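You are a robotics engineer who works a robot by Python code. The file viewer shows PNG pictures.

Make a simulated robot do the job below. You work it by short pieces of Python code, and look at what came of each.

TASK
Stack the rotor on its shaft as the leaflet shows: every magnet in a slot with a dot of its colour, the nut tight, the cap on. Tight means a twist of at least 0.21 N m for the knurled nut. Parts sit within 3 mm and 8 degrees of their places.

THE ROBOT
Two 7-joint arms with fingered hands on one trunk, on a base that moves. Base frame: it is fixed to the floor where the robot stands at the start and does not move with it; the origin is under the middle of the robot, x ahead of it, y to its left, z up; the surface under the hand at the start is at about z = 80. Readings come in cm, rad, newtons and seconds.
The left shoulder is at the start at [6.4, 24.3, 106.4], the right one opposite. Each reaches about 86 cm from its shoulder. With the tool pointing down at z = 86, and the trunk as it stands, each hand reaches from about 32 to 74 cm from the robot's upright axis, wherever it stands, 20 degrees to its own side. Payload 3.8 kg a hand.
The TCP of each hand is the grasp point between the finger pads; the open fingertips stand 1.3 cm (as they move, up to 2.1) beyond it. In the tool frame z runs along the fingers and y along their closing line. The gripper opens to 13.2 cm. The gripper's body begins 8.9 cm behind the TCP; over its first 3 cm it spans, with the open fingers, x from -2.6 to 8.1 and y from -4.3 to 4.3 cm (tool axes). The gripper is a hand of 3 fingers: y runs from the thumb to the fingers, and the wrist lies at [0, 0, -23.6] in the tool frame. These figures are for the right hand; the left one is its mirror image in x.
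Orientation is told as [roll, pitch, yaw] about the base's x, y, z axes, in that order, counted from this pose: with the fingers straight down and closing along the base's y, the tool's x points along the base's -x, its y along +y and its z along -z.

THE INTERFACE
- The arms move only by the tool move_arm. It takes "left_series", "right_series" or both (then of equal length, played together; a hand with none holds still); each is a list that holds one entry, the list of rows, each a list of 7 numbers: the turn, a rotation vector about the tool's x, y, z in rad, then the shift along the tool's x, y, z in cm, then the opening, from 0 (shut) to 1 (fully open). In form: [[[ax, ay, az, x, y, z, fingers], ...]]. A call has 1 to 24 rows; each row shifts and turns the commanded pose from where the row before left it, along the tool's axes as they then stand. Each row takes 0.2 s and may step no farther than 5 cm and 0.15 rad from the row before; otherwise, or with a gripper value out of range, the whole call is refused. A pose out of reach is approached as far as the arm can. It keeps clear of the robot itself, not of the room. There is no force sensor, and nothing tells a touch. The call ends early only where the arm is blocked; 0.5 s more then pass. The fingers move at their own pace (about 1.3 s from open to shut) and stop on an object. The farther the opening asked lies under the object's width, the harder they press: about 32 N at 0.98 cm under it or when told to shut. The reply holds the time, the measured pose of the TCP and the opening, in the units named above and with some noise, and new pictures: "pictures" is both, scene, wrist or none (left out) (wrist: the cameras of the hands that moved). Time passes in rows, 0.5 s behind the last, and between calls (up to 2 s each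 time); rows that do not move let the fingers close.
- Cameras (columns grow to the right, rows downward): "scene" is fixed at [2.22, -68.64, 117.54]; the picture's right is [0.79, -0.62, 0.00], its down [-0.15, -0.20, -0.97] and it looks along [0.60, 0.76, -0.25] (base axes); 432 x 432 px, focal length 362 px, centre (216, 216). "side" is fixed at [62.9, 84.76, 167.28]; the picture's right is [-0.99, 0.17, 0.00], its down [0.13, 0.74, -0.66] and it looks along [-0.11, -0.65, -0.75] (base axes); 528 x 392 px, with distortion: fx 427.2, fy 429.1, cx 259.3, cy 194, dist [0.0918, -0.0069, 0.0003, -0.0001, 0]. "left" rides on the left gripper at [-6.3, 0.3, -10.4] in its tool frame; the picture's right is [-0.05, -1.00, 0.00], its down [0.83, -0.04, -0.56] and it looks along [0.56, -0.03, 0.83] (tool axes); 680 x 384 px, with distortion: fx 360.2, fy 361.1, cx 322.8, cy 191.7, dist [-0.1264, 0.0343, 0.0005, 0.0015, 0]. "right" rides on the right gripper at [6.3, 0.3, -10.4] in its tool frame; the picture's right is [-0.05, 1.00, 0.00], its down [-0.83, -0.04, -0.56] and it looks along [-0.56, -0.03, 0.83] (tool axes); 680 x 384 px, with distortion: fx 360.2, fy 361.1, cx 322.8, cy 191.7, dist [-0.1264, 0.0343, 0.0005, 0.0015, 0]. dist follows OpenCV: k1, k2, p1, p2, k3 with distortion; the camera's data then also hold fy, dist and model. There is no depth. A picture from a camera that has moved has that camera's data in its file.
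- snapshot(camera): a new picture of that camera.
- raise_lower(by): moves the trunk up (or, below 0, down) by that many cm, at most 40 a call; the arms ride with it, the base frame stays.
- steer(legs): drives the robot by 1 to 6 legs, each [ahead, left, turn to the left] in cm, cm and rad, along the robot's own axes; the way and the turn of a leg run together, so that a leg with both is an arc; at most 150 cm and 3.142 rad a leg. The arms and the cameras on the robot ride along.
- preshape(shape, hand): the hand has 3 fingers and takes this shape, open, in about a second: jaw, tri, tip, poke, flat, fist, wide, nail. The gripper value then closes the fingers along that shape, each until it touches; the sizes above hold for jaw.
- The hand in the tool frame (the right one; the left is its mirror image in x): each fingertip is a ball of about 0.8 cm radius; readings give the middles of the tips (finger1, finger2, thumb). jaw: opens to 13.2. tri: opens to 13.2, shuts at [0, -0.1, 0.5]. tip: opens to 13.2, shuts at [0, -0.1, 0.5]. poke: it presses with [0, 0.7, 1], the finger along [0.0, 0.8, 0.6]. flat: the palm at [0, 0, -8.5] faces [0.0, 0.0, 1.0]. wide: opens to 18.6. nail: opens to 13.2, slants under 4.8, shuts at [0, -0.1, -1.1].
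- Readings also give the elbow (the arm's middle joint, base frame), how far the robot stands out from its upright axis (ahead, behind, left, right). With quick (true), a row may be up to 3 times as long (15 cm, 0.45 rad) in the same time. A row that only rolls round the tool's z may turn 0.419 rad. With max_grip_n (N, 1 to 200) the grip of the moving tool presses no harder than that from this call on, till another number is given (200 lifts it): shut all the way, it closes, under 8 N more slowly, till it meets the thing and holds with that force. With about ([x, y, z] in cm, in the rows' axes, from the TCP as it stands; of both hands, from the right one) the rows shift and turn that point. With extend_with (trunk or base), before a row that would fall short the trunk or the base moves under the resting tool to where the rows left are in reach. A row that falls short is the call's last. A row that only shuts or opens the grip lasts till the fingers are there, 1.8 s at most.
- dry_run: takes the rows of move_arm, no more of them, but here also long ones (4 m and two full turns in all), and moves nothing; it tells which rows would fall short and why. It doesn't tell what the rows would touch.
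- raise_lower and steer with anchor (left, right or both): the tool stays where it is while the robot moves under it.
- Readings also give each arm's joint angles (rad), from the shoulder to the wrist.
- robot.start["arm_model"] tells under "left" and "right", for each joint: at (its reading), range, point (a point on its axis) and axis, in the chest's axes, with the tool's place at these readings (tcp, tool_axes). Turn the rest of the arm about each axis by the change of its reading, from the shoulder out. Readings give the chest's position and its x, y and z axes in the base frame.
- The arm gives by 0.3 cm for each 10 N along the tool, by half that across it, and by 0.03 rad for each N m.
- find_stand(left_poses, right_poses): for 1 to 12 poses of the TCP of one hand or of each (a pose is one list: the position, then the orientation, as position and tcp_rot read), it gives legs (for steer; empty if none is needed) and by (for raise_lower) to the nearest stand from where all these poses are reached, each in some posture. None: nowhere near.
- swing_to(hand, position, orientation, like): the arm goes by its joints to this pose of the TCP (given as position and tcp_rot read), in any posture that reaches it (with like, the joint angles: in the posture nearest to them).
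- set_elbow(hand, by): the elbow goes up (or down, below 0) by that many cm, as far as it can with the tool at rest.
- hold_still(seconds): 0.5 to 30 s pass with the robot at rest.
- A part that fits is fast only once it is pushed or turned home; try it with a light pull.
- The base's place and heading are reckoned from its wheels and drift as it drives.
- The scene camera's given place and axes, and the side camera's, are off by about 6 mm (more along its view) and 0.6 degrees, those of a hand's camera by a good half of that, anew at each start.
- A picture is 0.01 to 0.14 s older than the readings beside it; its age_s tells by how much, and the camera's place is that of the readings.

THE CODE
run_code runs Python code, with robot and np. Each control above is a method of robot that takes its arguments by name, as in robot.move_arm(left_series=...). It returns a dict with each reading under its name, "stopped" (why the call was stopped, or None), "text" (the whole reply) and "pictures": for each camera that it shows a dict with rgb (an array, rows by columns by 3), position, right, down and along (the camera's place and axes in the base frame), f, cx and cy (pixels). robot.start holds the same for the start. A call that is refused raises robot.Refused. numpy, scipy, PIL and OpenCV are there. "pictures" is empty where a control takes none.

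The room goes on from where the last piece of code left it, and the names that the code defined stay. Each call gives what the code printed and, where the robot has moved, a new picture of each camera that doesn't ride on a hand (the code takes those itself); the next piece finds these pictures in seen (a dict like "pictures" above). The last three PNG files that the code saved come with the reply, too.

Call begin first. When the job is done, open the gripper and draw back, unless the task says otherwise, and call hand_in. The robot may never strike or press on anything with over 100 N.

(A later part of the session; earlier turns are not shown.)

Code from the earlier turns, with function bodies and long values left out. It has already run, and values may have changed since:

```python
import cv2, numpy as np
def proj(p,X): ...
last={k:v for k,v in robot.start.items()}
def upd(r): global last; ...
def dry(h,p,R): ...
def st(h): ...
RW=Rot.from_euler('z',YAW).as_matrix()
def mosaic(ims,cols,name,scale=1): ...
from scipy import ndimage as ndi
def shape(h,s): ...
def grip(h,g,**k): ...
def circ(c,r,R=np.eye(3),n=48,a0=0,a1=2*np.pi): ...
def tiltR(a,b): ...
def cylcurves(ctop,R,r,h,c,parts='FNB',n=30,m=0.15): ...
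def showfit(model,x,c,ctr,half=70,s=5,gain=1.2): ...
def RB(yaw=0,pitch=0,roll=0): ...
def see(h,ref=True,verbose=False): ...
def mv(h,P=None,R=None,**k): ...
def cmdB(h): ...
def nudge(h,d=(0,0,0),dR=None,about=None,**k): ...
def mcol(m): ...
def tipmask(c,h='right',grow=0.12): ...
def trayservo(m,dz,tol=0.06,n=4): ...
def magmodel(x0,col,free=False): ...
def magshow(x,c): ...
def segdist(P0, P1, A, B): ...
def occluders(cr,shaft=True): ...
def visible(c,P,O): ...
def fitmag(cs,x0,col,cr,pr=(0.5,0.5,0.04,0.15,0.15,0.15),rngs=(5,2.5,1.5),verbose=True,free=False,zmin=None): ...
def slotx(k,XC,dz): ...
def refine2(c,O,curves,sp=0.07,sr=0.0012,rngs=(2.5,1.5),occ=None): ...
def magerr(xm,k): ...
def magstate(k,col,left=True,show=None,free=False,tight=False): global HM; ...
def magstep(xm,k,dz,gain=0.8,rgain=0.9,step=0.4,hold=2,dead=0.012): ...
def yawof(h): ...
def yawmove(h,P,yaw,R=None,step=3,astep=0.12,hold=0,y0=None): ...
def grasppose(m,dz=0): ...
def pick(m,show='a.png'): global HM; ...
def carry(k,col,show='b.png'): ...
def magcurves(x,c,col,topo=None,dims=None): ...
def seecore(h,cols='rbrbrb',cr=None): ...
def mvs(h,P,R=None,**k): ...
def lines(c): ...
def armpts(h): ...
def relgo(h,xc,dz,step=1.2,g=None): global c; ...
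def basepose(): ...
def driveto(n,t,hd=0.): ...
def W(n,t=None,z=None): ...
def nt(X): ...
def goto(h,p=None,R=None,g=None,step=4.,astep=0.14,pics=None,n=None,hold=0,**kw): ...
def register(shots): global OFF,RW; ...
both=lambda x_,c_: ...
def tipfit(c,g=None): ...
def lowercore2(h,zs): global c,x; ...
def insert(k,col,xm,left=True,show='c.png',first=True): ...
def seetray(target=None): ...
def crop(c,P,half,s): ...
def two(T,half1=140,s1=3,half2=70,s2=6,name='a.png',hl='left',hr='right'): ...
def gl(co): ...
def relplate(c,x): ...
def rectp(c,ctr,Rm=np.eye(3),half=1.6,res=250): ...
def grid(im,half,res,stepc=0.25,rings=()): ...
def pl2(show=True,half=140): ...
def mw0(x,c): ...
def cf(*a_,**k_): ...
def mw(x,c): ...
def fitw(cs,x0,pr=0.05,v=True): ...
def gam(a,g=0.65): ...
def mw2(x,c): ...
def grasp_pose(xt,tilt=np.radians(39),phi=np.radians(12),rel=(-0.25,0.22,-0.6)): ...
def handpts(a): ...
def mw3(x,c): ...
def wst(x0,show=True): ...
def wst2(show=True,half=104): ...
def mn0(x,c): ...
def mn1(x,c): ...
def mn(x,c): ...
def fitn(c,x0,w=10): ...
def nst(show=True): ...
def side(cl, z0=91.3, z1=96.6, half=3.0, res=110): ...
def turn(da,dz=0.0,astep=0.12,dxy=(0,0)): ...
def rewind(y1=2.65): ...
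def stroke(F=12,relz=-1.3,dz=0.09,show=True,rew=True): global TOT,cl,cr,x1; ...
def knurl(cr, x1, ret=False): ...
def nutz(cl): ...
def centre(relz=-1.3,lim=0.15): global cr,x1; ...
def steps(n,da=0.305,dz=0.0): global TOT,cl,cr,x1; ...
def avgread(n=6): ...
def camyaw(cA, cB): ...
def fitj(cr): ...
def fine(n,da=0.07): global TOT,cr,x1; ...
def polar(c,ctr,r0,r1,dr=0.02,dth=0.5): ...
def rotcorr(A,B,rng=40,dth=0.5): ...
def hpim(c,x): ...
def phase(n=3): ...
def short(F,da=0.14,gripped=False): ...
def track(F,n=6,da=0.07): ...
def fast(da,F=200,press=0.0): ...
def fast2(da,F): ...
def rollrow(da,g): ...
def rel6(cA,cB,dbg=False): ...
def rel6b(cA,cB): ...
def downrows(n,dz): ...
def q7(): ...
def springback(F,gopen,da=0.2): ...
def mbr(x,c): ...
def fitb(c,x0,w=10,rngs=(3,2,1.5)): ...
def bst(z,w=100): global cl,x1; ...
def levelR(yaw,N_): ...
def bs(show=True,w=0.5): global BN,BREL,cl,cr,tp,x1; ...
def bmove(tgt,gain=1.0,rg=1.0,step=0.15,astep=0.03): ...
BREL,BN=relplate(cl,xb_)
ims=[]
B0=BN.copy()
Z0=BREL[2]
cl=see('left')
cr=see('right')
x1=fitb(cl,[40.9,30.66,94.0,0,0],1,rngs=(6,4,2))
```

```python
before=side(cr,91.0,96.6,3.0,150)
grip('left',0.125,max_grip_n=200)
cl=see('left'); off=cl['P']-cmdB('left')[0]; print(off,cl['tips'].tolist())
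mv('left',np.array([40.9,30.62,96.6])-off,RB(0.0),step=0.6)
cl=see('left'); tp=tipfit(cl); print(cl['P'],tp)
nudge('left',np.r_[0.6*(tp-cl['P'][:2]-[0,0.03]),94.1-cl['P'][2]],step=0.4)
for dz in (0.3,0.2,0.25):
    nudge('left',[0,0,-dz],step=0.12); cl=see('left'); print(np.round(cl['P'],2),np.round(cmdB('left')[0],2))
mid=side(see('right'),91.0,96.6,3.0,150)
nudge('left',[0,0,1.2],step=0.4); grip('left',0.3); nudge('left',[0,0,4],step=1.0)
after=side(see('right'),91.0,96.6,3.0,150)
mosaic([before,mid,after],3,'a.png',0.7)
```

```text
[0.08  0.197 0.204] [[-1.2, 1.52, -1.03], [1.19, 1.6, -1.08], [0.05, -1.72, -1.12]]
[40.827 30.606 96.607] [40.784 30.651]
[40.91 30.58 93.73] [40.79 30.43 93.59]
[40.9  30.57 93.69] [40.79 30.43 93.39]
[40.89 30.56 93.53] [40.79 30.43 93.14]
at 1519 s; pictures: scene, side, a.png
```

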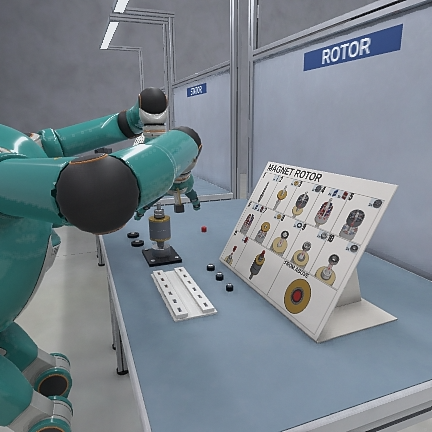

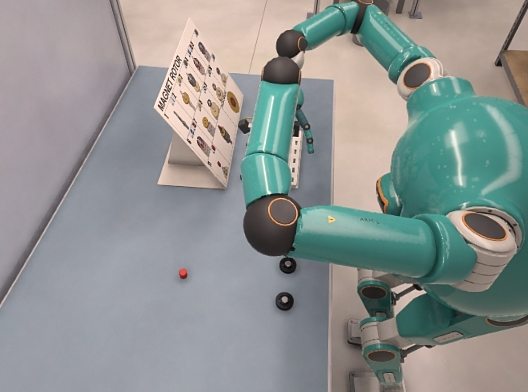

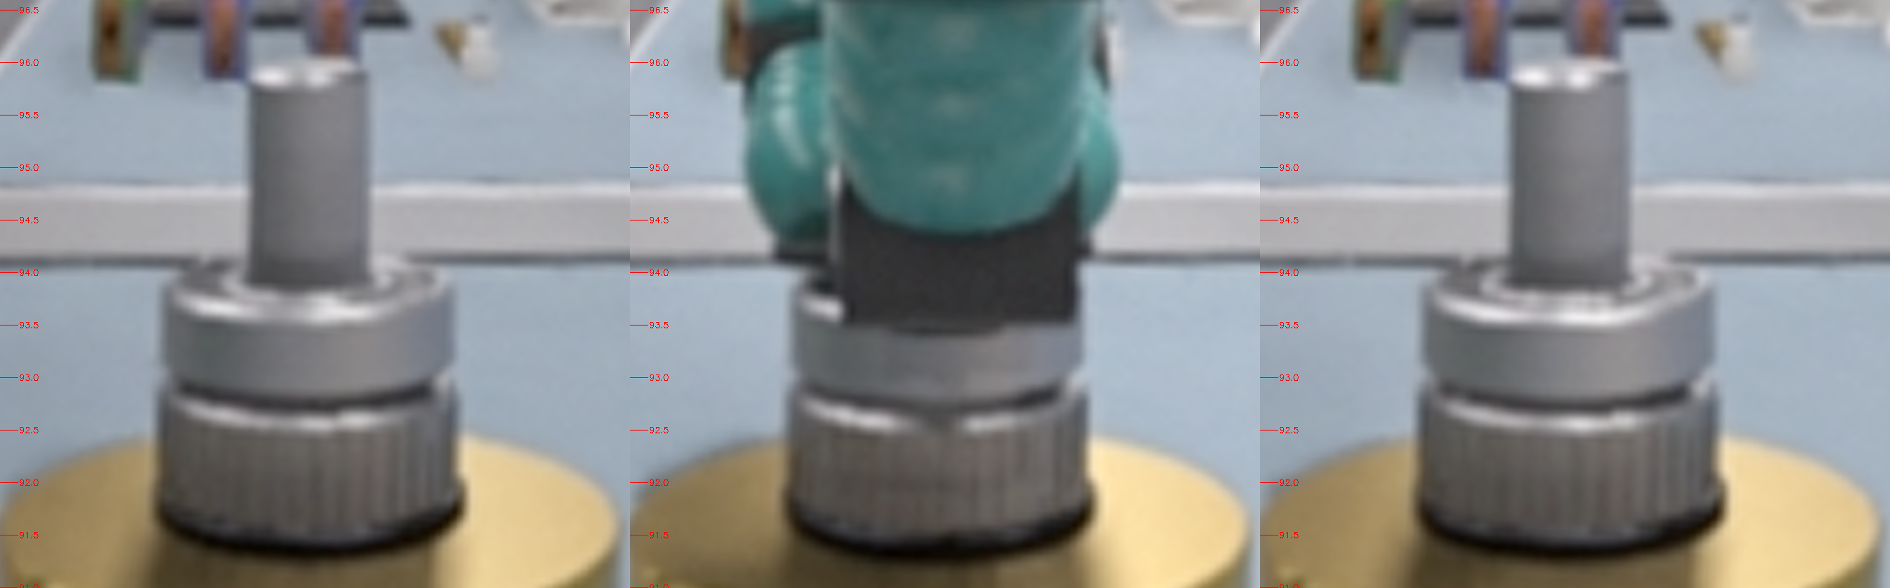

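```python
mvs('left',[48,40,101],RB(0.0))
shape('left','jaw'); grip('left',0.26,max_grip_n=200)
mvs('left',[60.3,49.4,86],RB(0.0))
def mcap(x,c): return cylcurves(x[:3],tiltR(x[3],x[4]),0.887,1.586,c,'FBS',n=30)
def fitc(c,x0,w=10,rngs=(6,3,2)):
    x0=np.array(x0,float); return cf(mcap,x0,[c] if isinstance(c,dict) else c,rngs=rngs,verbose=False,prior=lambda x:(x[3:5]-x0[3:5])*w)
cl=see('left',ref=False); x1=fitc(cl,[60.3,49.4,81.64,0,0],100,rngs=(10,5,3,2)); rel=relplate(cl,x1)[0]; print(x1,rel)
nudge('left',cl['R']@((rel-np.array([0,0.25,1.2]))*np.array([0.8,0.8,1])),step=0.5)
cl=see('left',ref=False); x1=fitc(cl,x1,100); rel=relplate(cl,x1)[0]; print(x1,rel,cl['P'])
mosaic([gam(showfit(mcap,x1,cl,x1[:3],half=105,s=4),.8)],1,'a.png')
```

```text
[60.243 49.54  81.693 -0.001  0.   ] [ 0.169 -0.223  4.721]
[60.244 49.481 81.618 -0.001  0.001] [0.034 0.261 1.129] [60.271 49.222 82.747]
at 1528 s; pictures: scene, side, a.png
```

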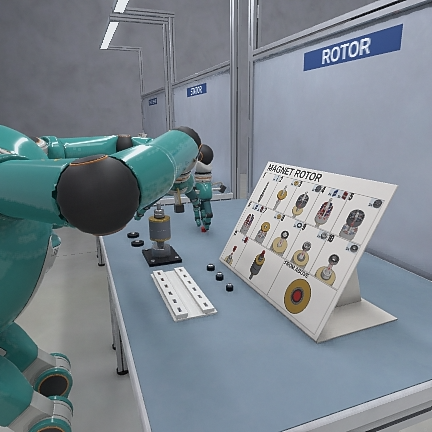

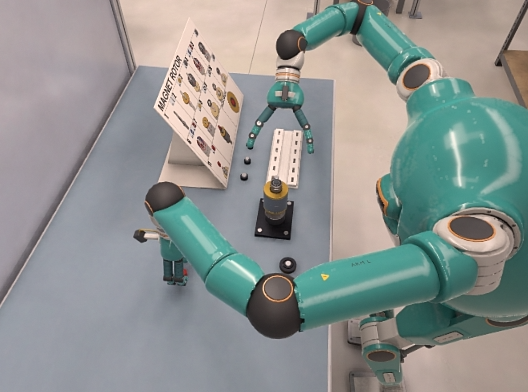

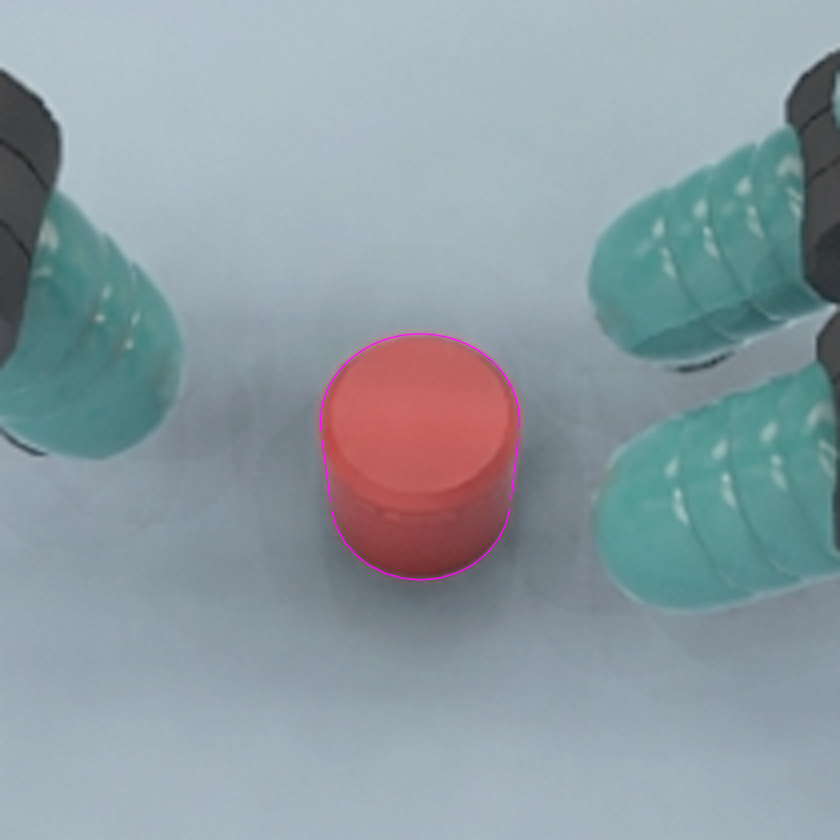

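```python
nudge('left',cl['R']@np.array([0.02,0.0,1.09]),step=0.3)
cl=see('left',ref=False); x1=fitc(cl,x1,100); print(relplate(cl,x1),cl['P'])
grip('left',0.0,max_grip_n=4); upd(robot.hold_still(seconds=0.8))
cl=see('left',ref=False); x1=fitc(cl,x1,3); print(relplate(cl,x1),cl['tips'].tolist())
nudge('left',[0,0,0.7],step=0.2); x1[2]+=0.7
for i_ in range(2):
    upd(robot.hold_still(seconds=1.5)); cl=see('left',ref=False); x1=fitc(cl,x1,3); print(relplate(cl,x1),last['left_width'])
mosaic([gam(showfit(mcap,x1,cl,x1[:3],half=105,s=4),.8)],1,'a.png')
```

```text
(array([0.04 , 0.247, 0.02 ]), array([-0.009, -0.001, -1.   ])) [60.279 49.192 81.682]
(array([0.203, 0.123, 0.35 ]), array([ 0.047,  0.001, -0.999])) [[-1.11, 1.31, 0.47], [1.21, 1.2, 0.46], [-0.06, -1.4, 0.4]]
(array([0.154, 0.123, 0.295]), array([ 0.035, -0.006, -0.999])) 1.12
(array([0.187, 0.12 , 0.326]), array([ 0.052, -0.01 , -0.999])) 1.12
at 1535 s; pictures: scene, side, a.png
```

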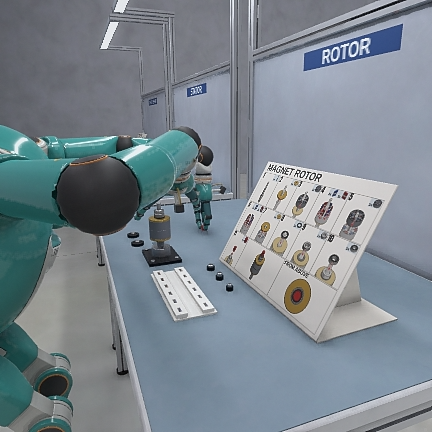

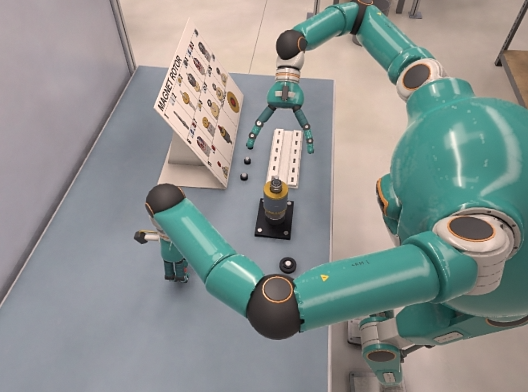

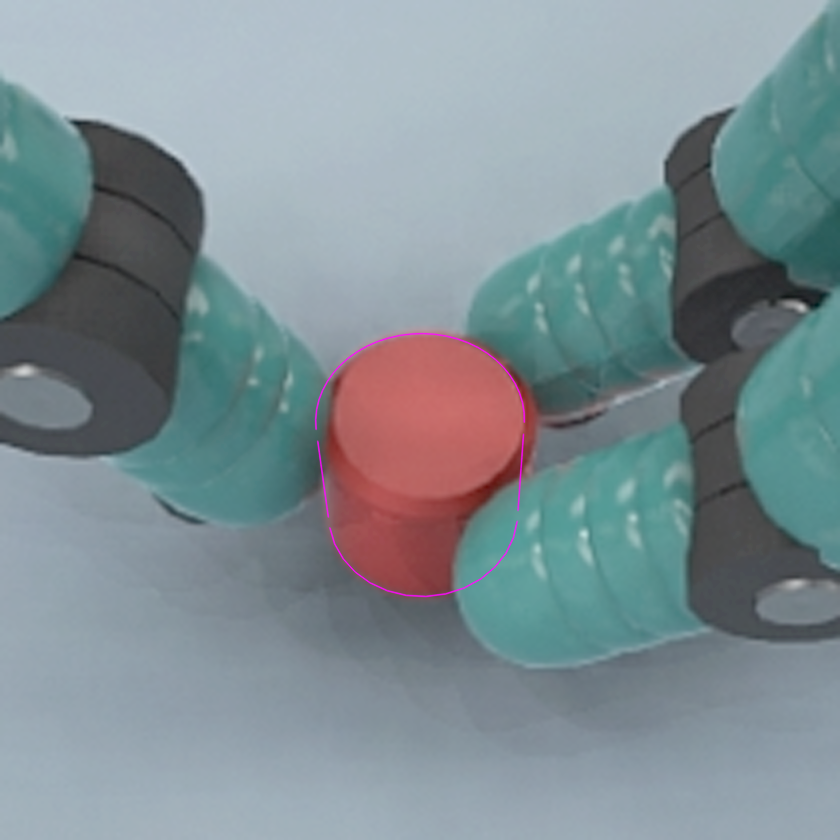

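```python
def mtop(x,c): return [circ(x[:3],x[3],np.eye(3),n=40)]
def captop(c,rel0):
    x0=np.r_[c['P']+c['R']@rel0,0.8]
    x_=cf(mtop,x0,[c],rngs=(2.5,2,1.5),verbose=False,prior=lambda x:np.array([(x[2]-x0[2])*100]))
    return x_,np.round(c['R'].T@(x_[:3]-c['P']),3)
xt_,CREL=captop(cl,np.array([0.02,0.2,0.02])); print(xt_,CREL)
im0=gam(showfit(mtop,xt_,cl,xt_[:3],half=70,s=6),.8)
mv('left',[56,45,83.5],RB(0.0),step=0.8)
yawmove('left',[52,41,83.5],1.57,step=0.6,astep=0.1)
cl=see('left',ref=False); xt_,r_=captop(cl,CREL); print(xt_,r_,last['left_width'])
mosaic([im0,gam(showfit(mtop,xt_,cl,xt_[:3],half=70,s=6),.8)],2,'a.png')
```

```text
[60.221 49.447 82.379  0.786] [0.04  0.208 0.02 ]
[52.03  41.111 83.806  0.791] [0.066 0.14  0.021] 1.22
at 1541 s; pictures: scene, side, a.png
```

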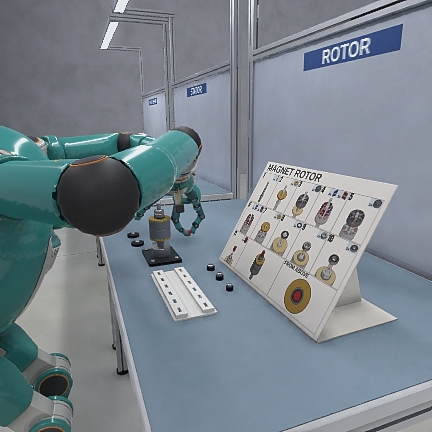

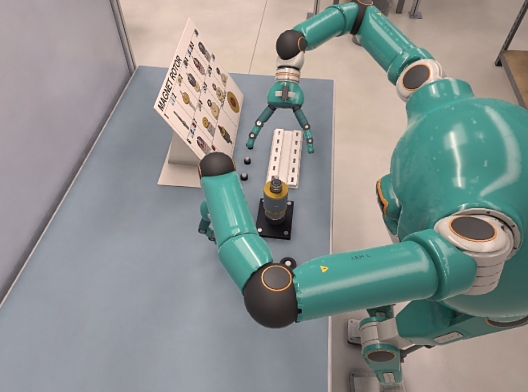

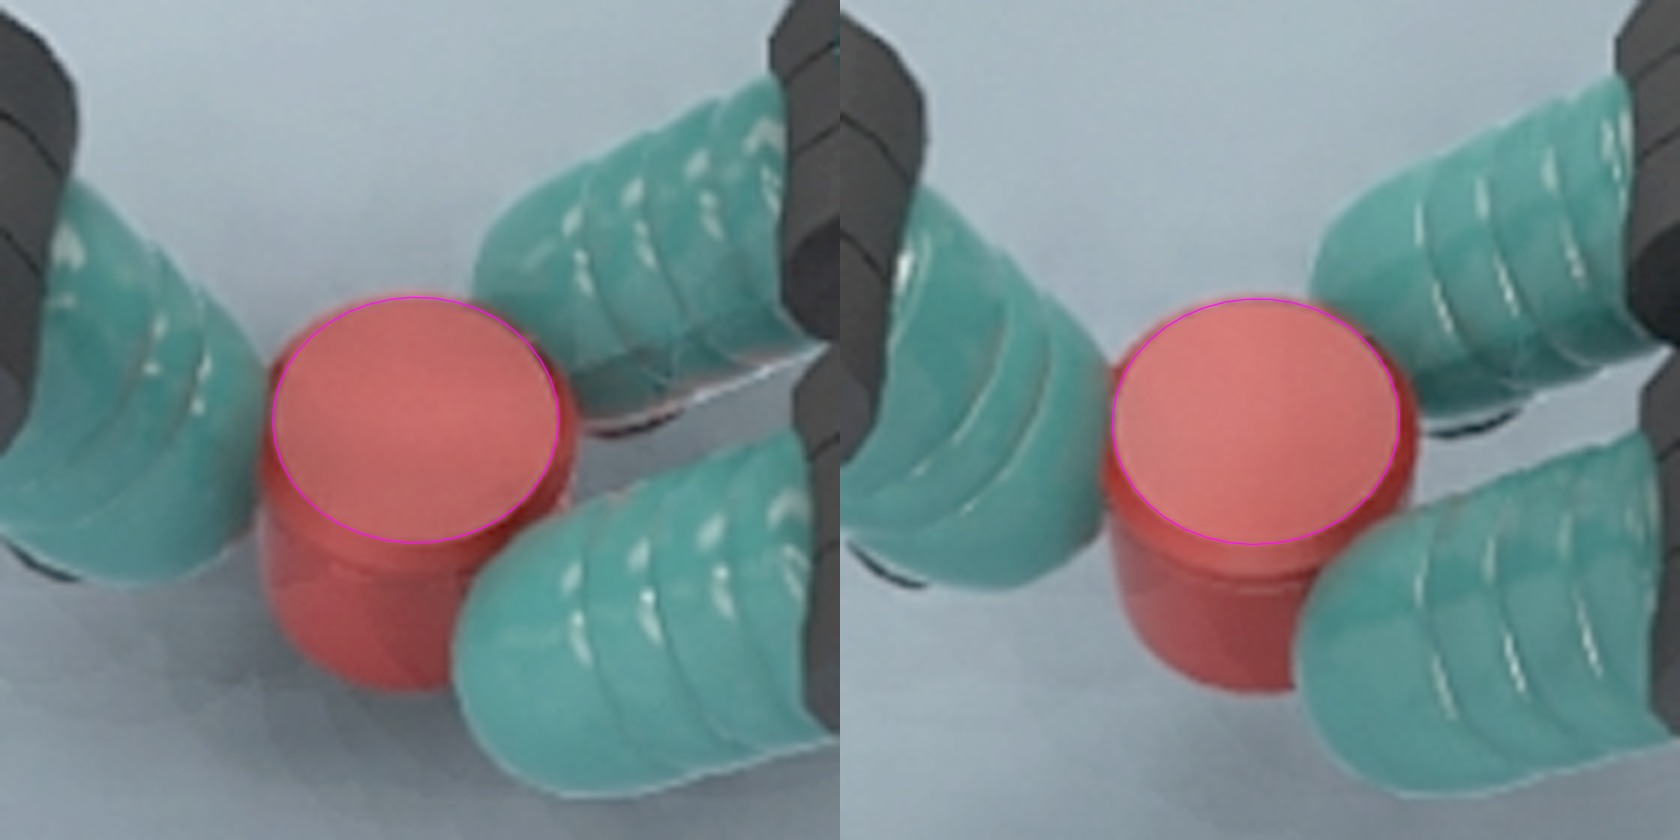

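```python
CREL=r_
Rc=RB(1.57)
mv('left',[48,38,92],Rc,step=0.9)
mv('left',[43,33,99],Rc,step=0.9)
cl=see('left'); off=cl['P']-cmdB('left')[0]; print(off)
mv('left',np.array([40.9,30.64,98.2])-Rc@CREL-off*0.7,Rc,step=0.6)
def redmask_fit(cs,x0):
    # outline fit that only uses edges between red and non-finger background
    from scipy.optimize import least_squares
    x=np.array(x0,float)
    for it in range(4):
        obs=[]
        for c in cs:
            f=ndi.gaussian_filter(c['rgb'].astype(np.float32),(0.6,0.6,0)); red=(f[...,0]-0.5*(f[...,1]+f[...,2]))/(f.sum(2)/3+20)
            grn=(f[...,1]-f[...,0])/(f.sum(2)/3+20); lum=f.mean(2)
            ctr=np.ravel(proj(c,x[:3]-0.8*tiltR(x[3],x[4])[:,2]))
            for k,Pc in enumerate(mcap(x,c)):
                uv=np.array(proj(c,Pc)).reshape(-1,2); tg=np.gradient(uv,axis=0); tg/=np.linalg.norm(tg,axis=1)[:,None]+1e-9
                nr=np.c_[tg[:,1],-tg[:,0]]; nr*=np.sign(((uv-ctr)*nr).sum(1))[:,None]
                s_=np.arange(-7,7.01,0.25)*(1.6 if it==0 else 1)
                for i in range(len(uv)):
                    q=uv[i]+s_[:,None]*nr[i]; v=ndi.map_coordinates(red,[q[:,1],q[:,0]],order=1)
                    if v[:6].mean()<0.3 or v[-6:].mean()>0.12: continue
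                    th_=0.5*(v[:6].mean()+v[-6:].mean()); j=np.argmax(v<th_)
                    if j<1: continue
                    so=s_[j-1]+(s_[j]-s_[j-1])*(v[j-1]-th_)/(v[j-1]-v[j]); qo=uv[i]+(so+3)*nr[i]
                    g_=ndi.map_coordinates(grn,[[qo[1]],[qo[0]]],order=1)[0]; fb=ndi.map_coordinates(f[...,2]-f[...,1],[[qo[1]],[qo[0]]],order=1)[0]
                    l_=ndi.map_coordinates(lum,[[qo[1]],[qo[0]]],order=1)[0]
                    if (g_>0.12 and fb<2) or l_<55: continue
                    obs.append((c,k,i,uv[i]+so*nr[i],nr[i]))
        def f_(y):
            cur={id(c):[np.array(proj(c,Pc)).reshape(-1,2) for Pc in mcap(y,c)] for c in cs}
            return np.r_[[(cur[id(c)][k][i]-q)@n for c,k,i,q,n in obs],(y[3:5]-x0[3:5])*2,(y[:3]-x0[:3])*0.5]
        s=least_squares(f_,x,loss='soft_l1',f_scale=0.3); x=s.x
    return x,len(obs),round(float(np.median(abs(s.fun))),2)
def cs_(show=True):
    global cl,cr,xk,xbot,CREL
    cl=see('left'); cr=see('right')
    xt_,CREL=captop(cl,CREL)
    xk,n_,m_=redmask_fit([cl,cr],np.r_[xt_[:3],0,0]); xbot=xk[:3]-1.586*tiltR(xk[3],xk[4])[:,2]
    xb2=fitb(cl,[40.9,30.66,93.9,0,0],30,rngs=(6,4,2))
    print('top',np.round(xt_,2),CREL,'fit',np.round(xk,3),n_,m_,'bottom',np.round(xbot,3),'bearing',np.round(xb2[:3],3),'tipR',tipfit(cr))
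    if show: mosaic([side(cr,93.0,99.0,3.0,140),gam(showfit(mcap,xk,cr,xk[:3]-[0,0,1.2],half=42,s=10),.8),gam(showfit(mcap,xk,cl,xk[:3]-[0,0,1.5],half=105,s=4),.8)],3,'a.png',0.75)
cs_()
```

```text
[0.134 0.125 0.191]
top [40.89 30.74 98.15  0.8 ] [0.077 0.153 0.021] fit [40.884 30.786 98.109  0.025  0.032] 51 0.23 bottom [40.834 30.826 96.525] bearing [40.961 30.537 93.498] tipR [40.874 29.956]
at 1548 s; pictures: scene, side, a.png
```

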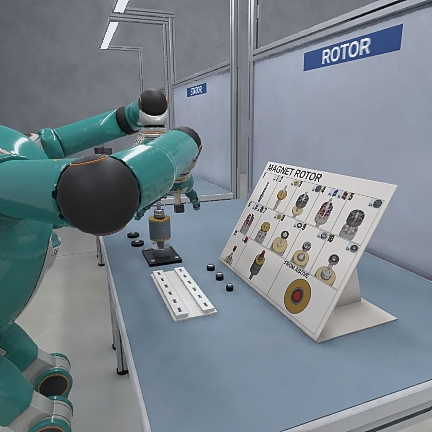

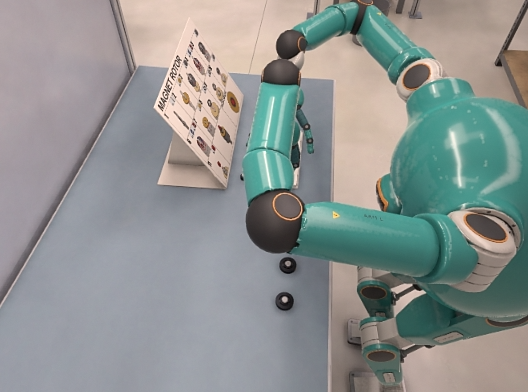

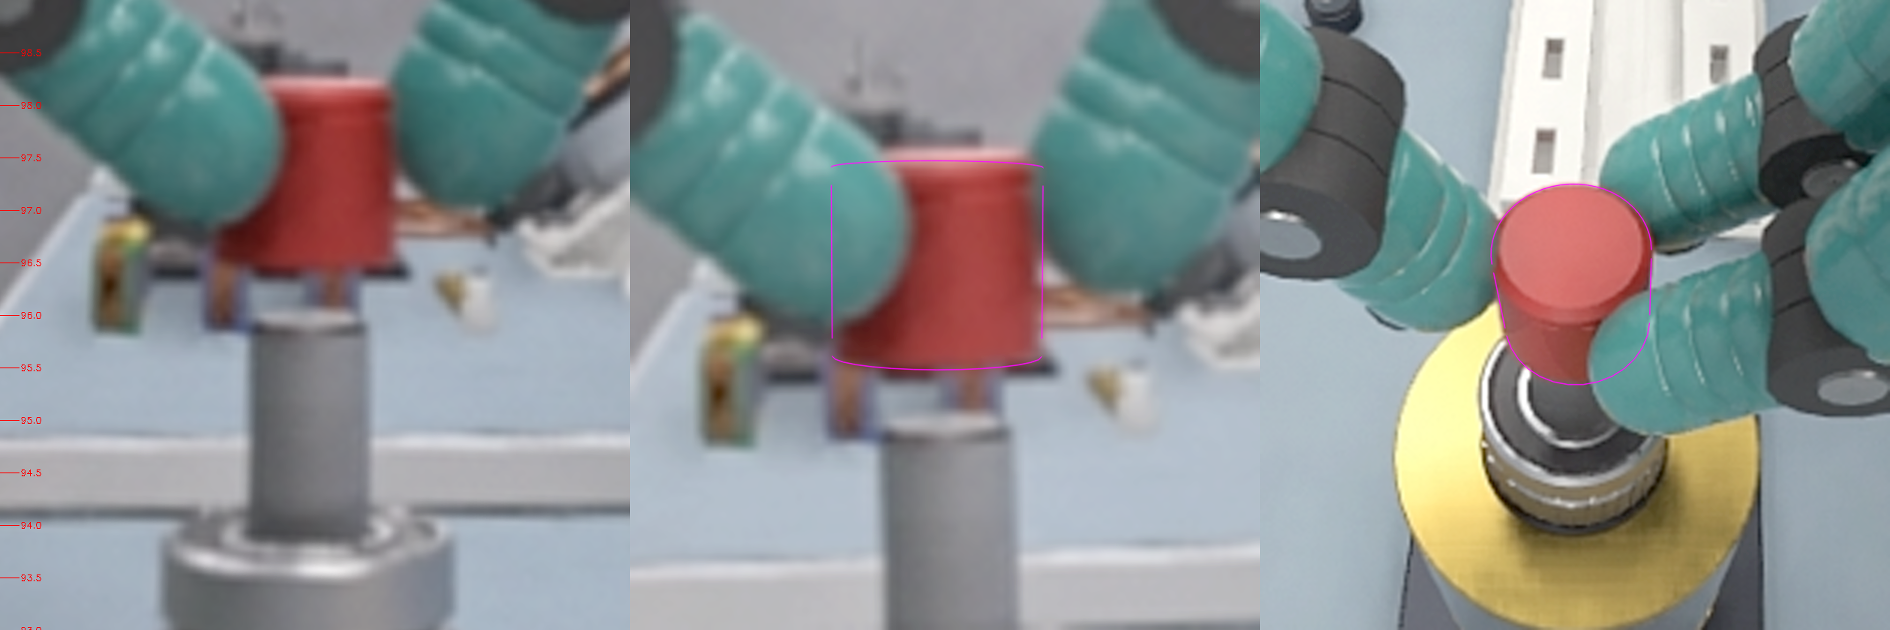

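```python
cr1=cr
def obsaz(yaw,dist=10.0,z=96.0,pitch=-0.8):
    return np.array([40.9-dist*np.cos(yaw),30.63-dist*np.sin(yaw),z]),RB(yaw,pitch)
for yw in (1.9,2.3):
    P_,R_=obsaz(yw,11.0); print(dry('right',W(P_),RW@R_)['text'][:200]); mvs('right',P_,R_)
cr2=see('right'); print(st('right'))
cr1b=cr1
mosaic([side(cr1,93.0,99.0,3.0,150),side(cr2,93.0,99.0,3.0,150)],2,'a.png')
print(np.round(cr1['position'],1),np.round(cr2['position'],1))
```

```text
every row is in reach
right fingertips at the last pose, as now bent (base frame): [[40.5, 5.7, 95.1], [40.5, 7.4, 96.8], [55.4, 6.7, 96.1]]
every row is in reach
right fingertips at the last pose, as now bent (base frame): [[45.6, 3.8, 95.2], [44.9, 5.4, 96.9], [58.9, 10.6, 96.1]]
right [52.05, 7.24, 96.34] [-0.003, -0.795, 1.993] w 13.21 q [1.648, 0.974, -0.763, 1.414, 2.189, -1.765, -2.892] elb [32.04, -18.06, 104.12]
None
[40.  8. 99.] [55.7 12.3 99.1]
at 1550 s; pictures: scene, side, a.png
```

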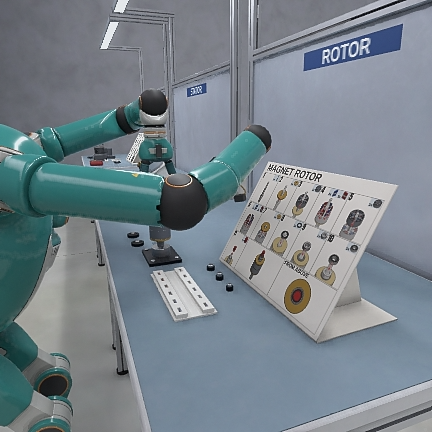

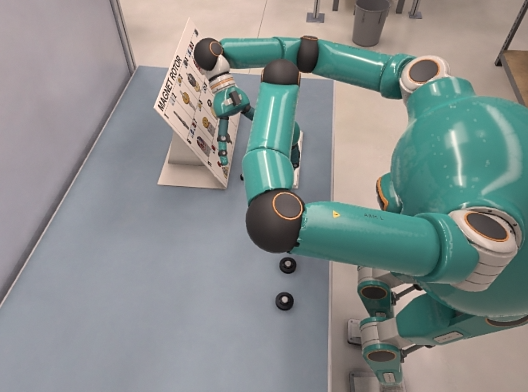

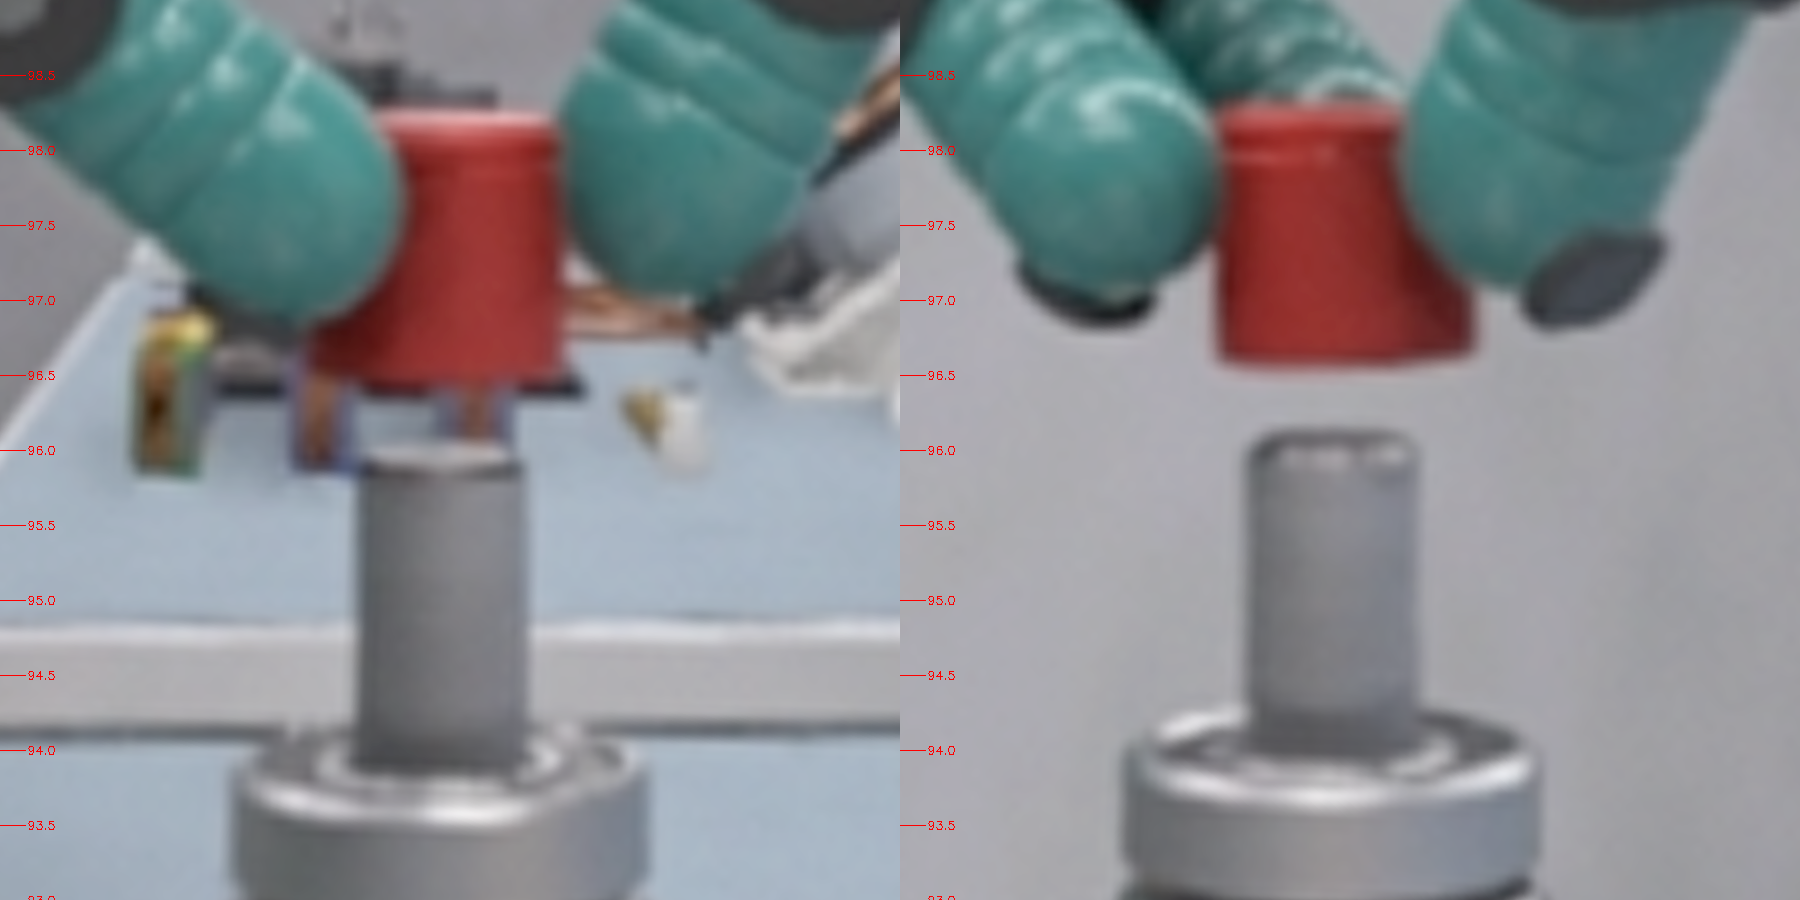

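```python
print(cmdB('left')); print(cmdB('right'))
st('left'); st('right')
```

```text
(array([40.946, 30.618, 98.087]), array([[-0.001, -1.   ,  0.   ],
       [-1.   ,  0.001,  0.   ],
       [ 0.   ,  0.   , -1.   ]]))
(array([48.229, 22.427, 96.   ]), array([[ 0.464, -0.746, -0.478],
       [-0.52 , -0.666,  0.535],
       [-0.717,  0.   , -0.697]]))
left [48.0, 17.56, 98.11] [-0.009, -0.002, 1.276] w 1.05 q [2.243, 0.735, -1.223, 1.808, -1.267, 1.672, 1.587] elb [53.95, 46.43, 118.09]
right [52.05, 7.24, 96.34] [-0.003, -0.795, 1.993] w 13.21 q [1.648, 0.974, -0.763, 1.414, 2.189, -1.765, -2.892] elb [32.04, -18.06, 104.12]
at 1550 s; pictures: none, as the robot has not moved
```

```python
nudge('left',(0.03,-0.16,0))
nudge('left',(0,0,-0.25))
c=see('right')
a=side(c,93.5,99.5,3.0,150)
cl=see('left')
print(cl['P'],cl['tips'] if 'tips' in cl else None)
from PIL import Image
Image.fromarray(a).save('a.png')
Image.fromarray(gam(cl['rgb'],.8)).resize((1360,768)).save('b.png')
st('left')
```

```text
[41.023 30.669 98.092] [[-1.24  1.25  0.51]
 [ 1.17  1.29  0.44]
 [-0.03 -1.38  0.35]]
left [47.81, 17.35, 98.07] [-0.009, -0.001, 1.276] w 1.05 q [2.239, 0.73, -1.227, 1.806, -1.272, 1.669, 1.588] elb [53.97, 46.53, 117.89]
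at 1551 s; pictures: scene, side, a.png, b.png
```

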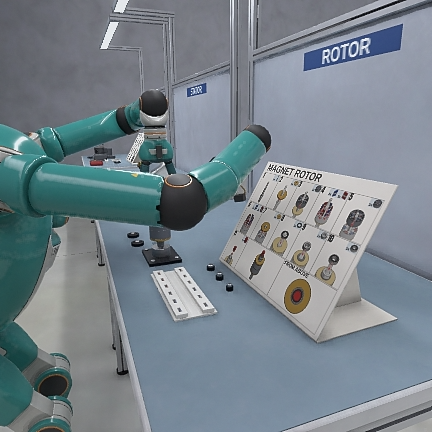

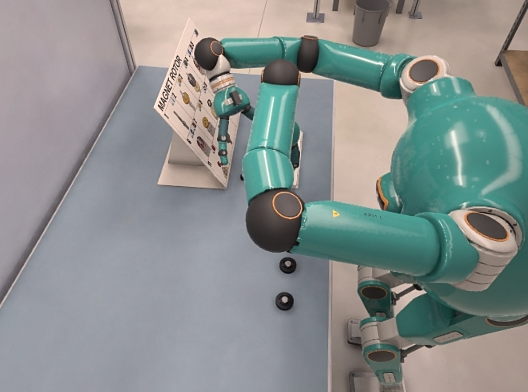

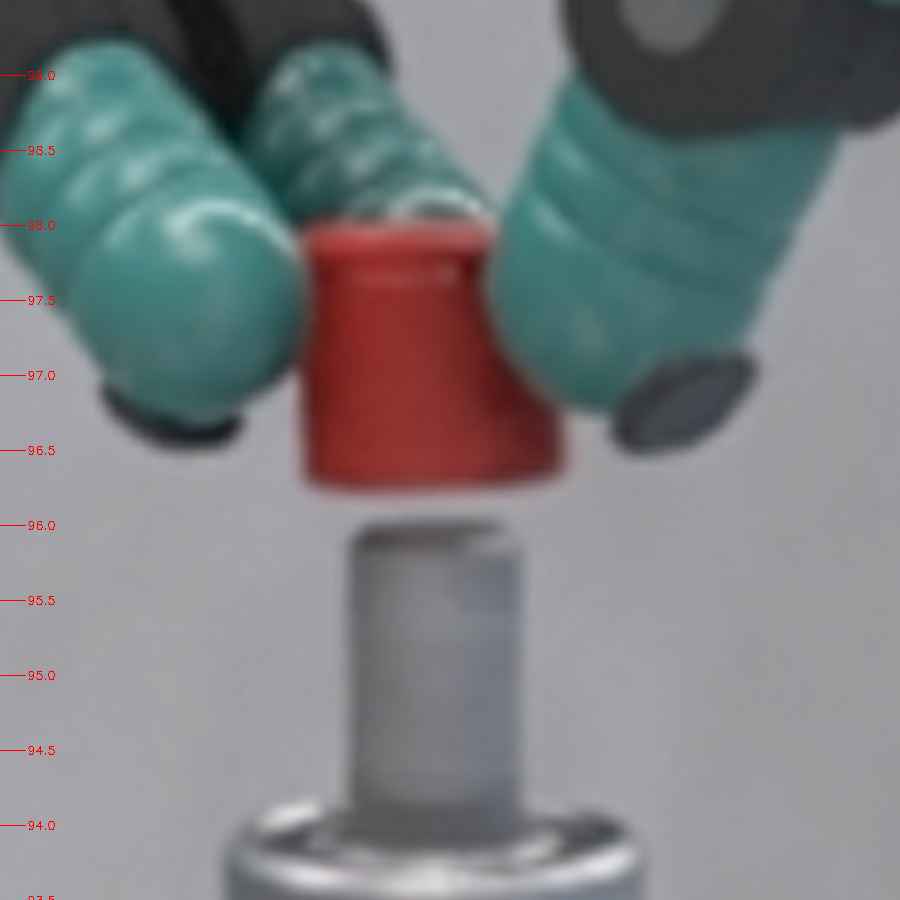

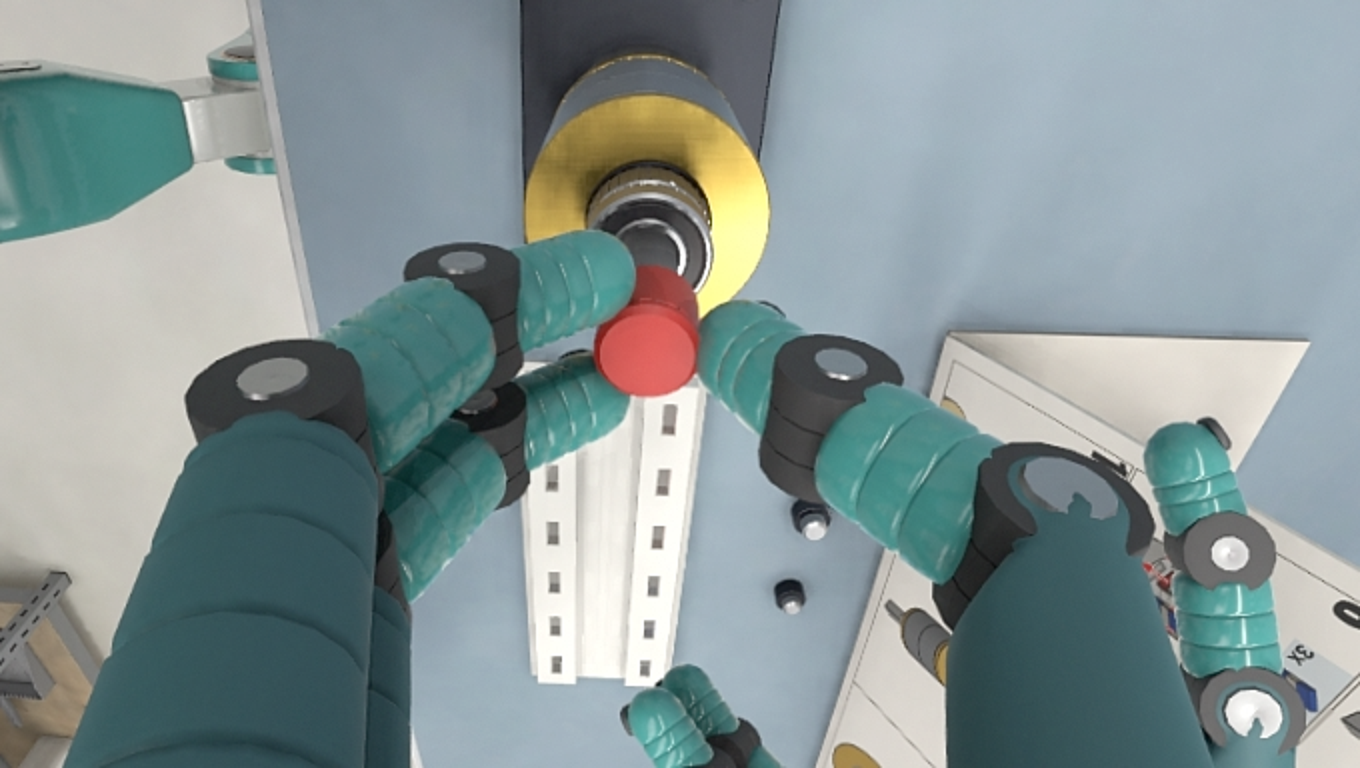

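```python
ims=[]
for dz in (-0.3,-0.3):
    nudge('left',(0,0,dz))
    c=see('right')
    ims.append(side(c,93.5,99.5,2.5,130))
    st('left')
mosaic(ims,2,'a.png',1)
print(cmdB('left')[0])
```

```text
left [47.8, 17.35, 97.74] [-0.009, -0.001, 1.276] w 1.05 q [2.234, 0.728, -1.23, 1.81, -1.278, 1.663, 1.588] elb [53.94, 46.15, 117.9]
left [47.82, 17.36, 97.36] [-0.009, -0.001, 1.276] w 1.06 q [2.229, 0.728, -1.232, 1.813, -1.283, 1.66, 1.592] elb [54.04, 46.15, 117.53]
[40.976 30.458 97.237]
at 1552 s; pictures: scene, side, a.png
```

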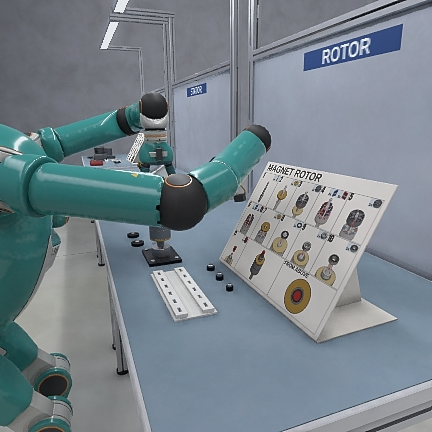

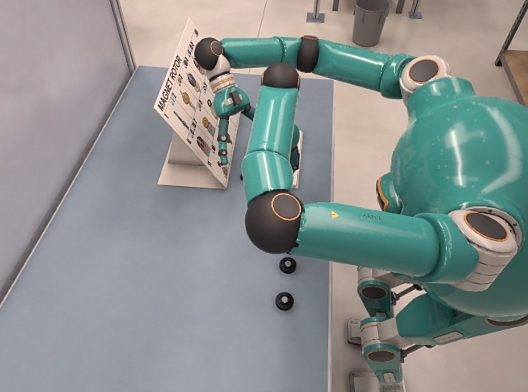

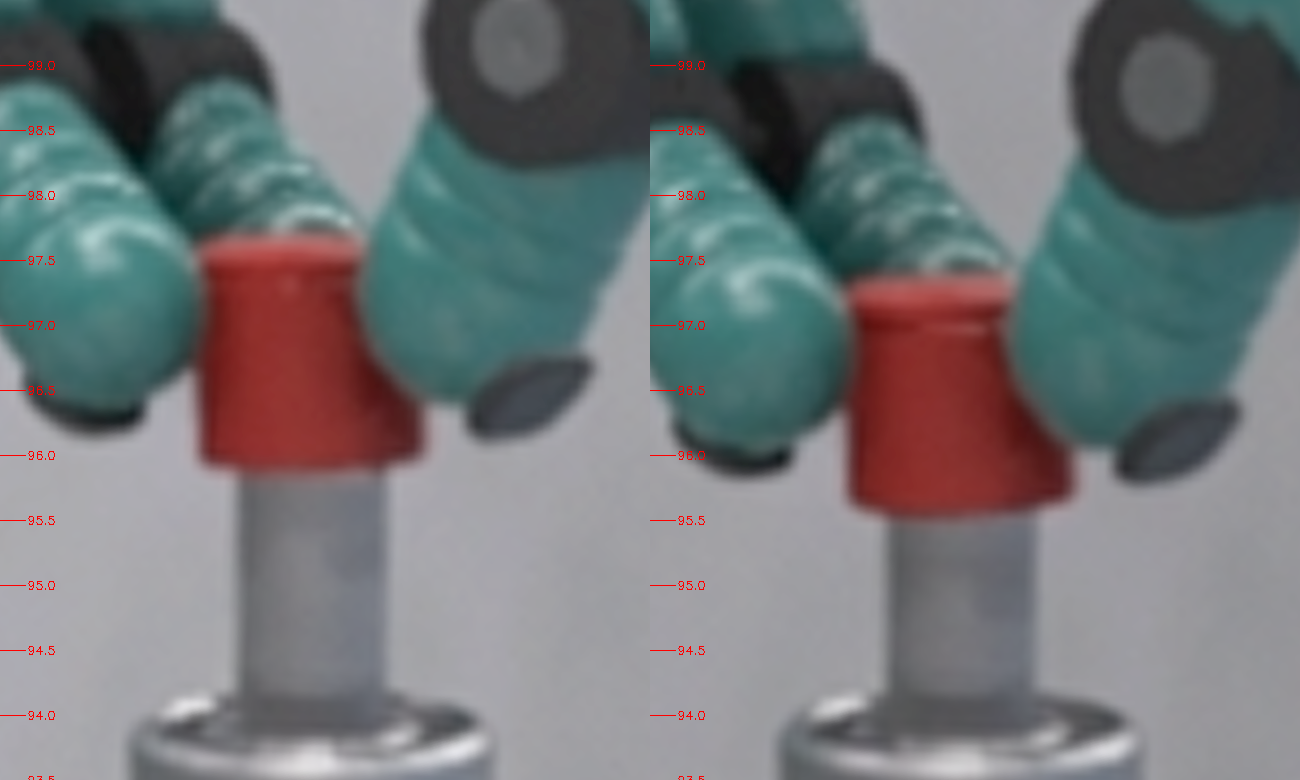

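```python
ims=[]
for dz in (-0.3,-0.3,-0.3):
    nudge('left',(0,0,dz))
    c=see('right')
    ims.append(side(c,93.0,98.5,2.0,120))
    st('left'); print(cmdB('left')[0])
mosaic(ims,3,'a.png',1)
```

```text
left [47.84, 17.34, 97.08] [-0.009, -0.001, 1.276] w 1.08 q [2.225, 0.728, -1.236, 1.817, -1.288, 1.655, 1.593] elb [54.44, 46.26, 117.43]
[40.976 30.458 96.937]
left [47.82, 17.35, 96.8] [-0.009, -0.001, 1.276] w 1.08 q [2.22, 0.728, -1.239, 1.822, -1.293, 1.651, 1.593] elb [54.03, 46.49, 117.27]
[40.976 30.458 96.637]
left [47.82, 17.43, 96.28] [-0.009, -0.003, 1.278] w 1.08 q [2.215, 0.726, -1.243, 1.826, -1.299, 1.646, 1.595] elb [54.07, 46.34, 117.15]
[40.976 30.458 96.337]
at 1554 s; pictures: scene, side, a.png
```

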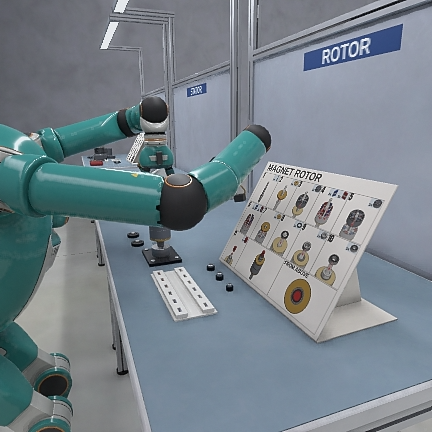

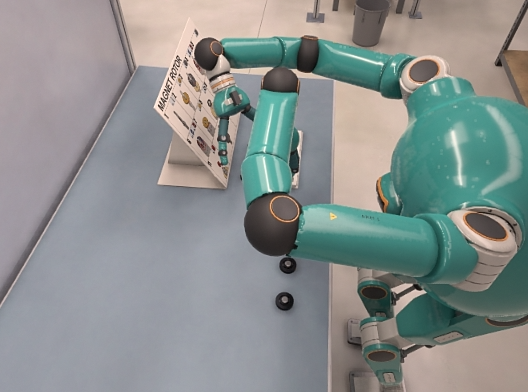

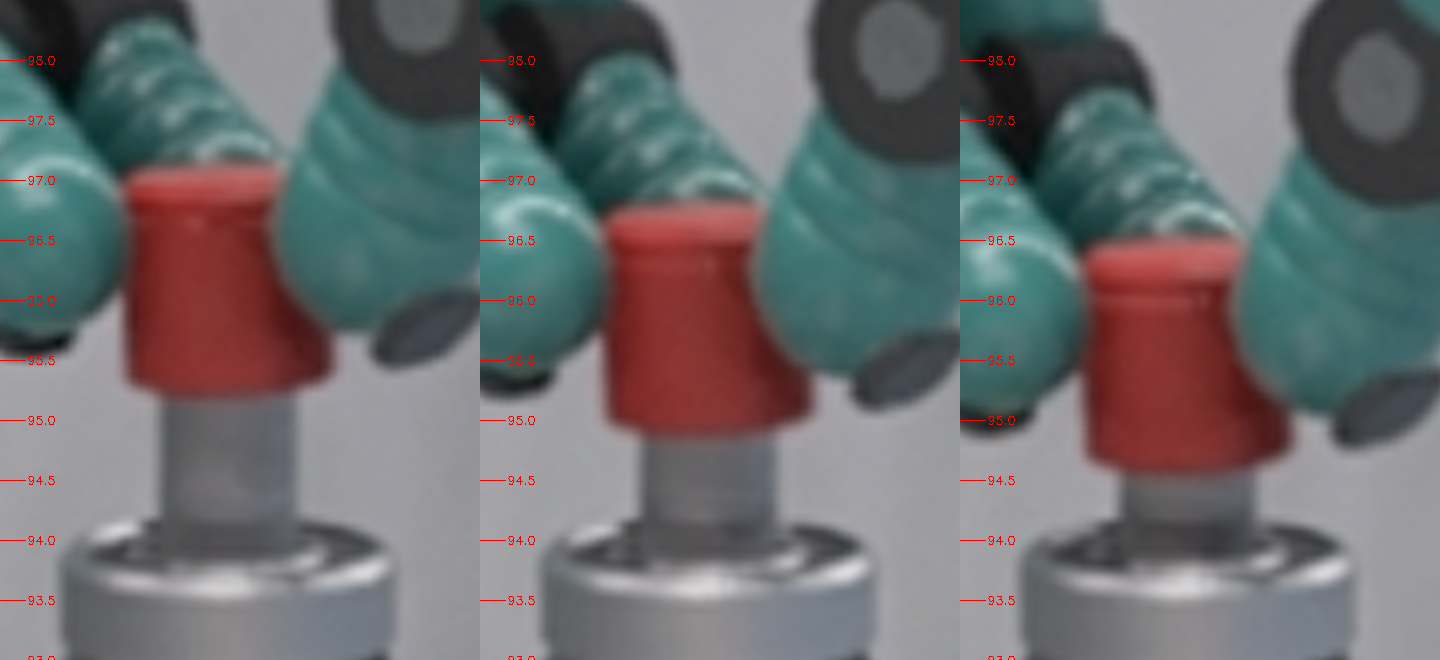

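```python
ims=[]
for dz in (-0.2,-0.2,-0.2):
    nudge('left',(0,0,dz))
    c=see('right')
    ims.append(side(c,93.0,98.5,2.0,120))
    st('left'); print(cmdB('left')[0])
mosaic(ims,3,'a.png',1)
```

```text
left [47.88, 17.32, 96.31] [-0.007, 0.0, 1.276] w 1.06 q [2.213, 0.726, -1.243, 1.827, -1.302, 1.644, 1.597] elb [54.31, 46.48, 117.04]
[40.976 30.458 96.137]
left [47.87, 17.37, 96.25] [-0.007, 0.0, 1.276] w 1.02 q [2.211, 0.726, -1.244, 1.827, -1.304, 1.642, 1.597] elb [54.31, 46.48, 117.04]
[40.976 30.458 95.937]
left [47.74, 17.27, 96.14] [-0.008, 0.002, 1.276] w 1.03 q [2.208, 0.724, -1.244, 1.829, -1.307, 1.641, 1.599] elb [54.09, 46.14, 116.68]
[40.976 30.458 95.737]
at 1556 s; pictures: scene, side, a.png
```

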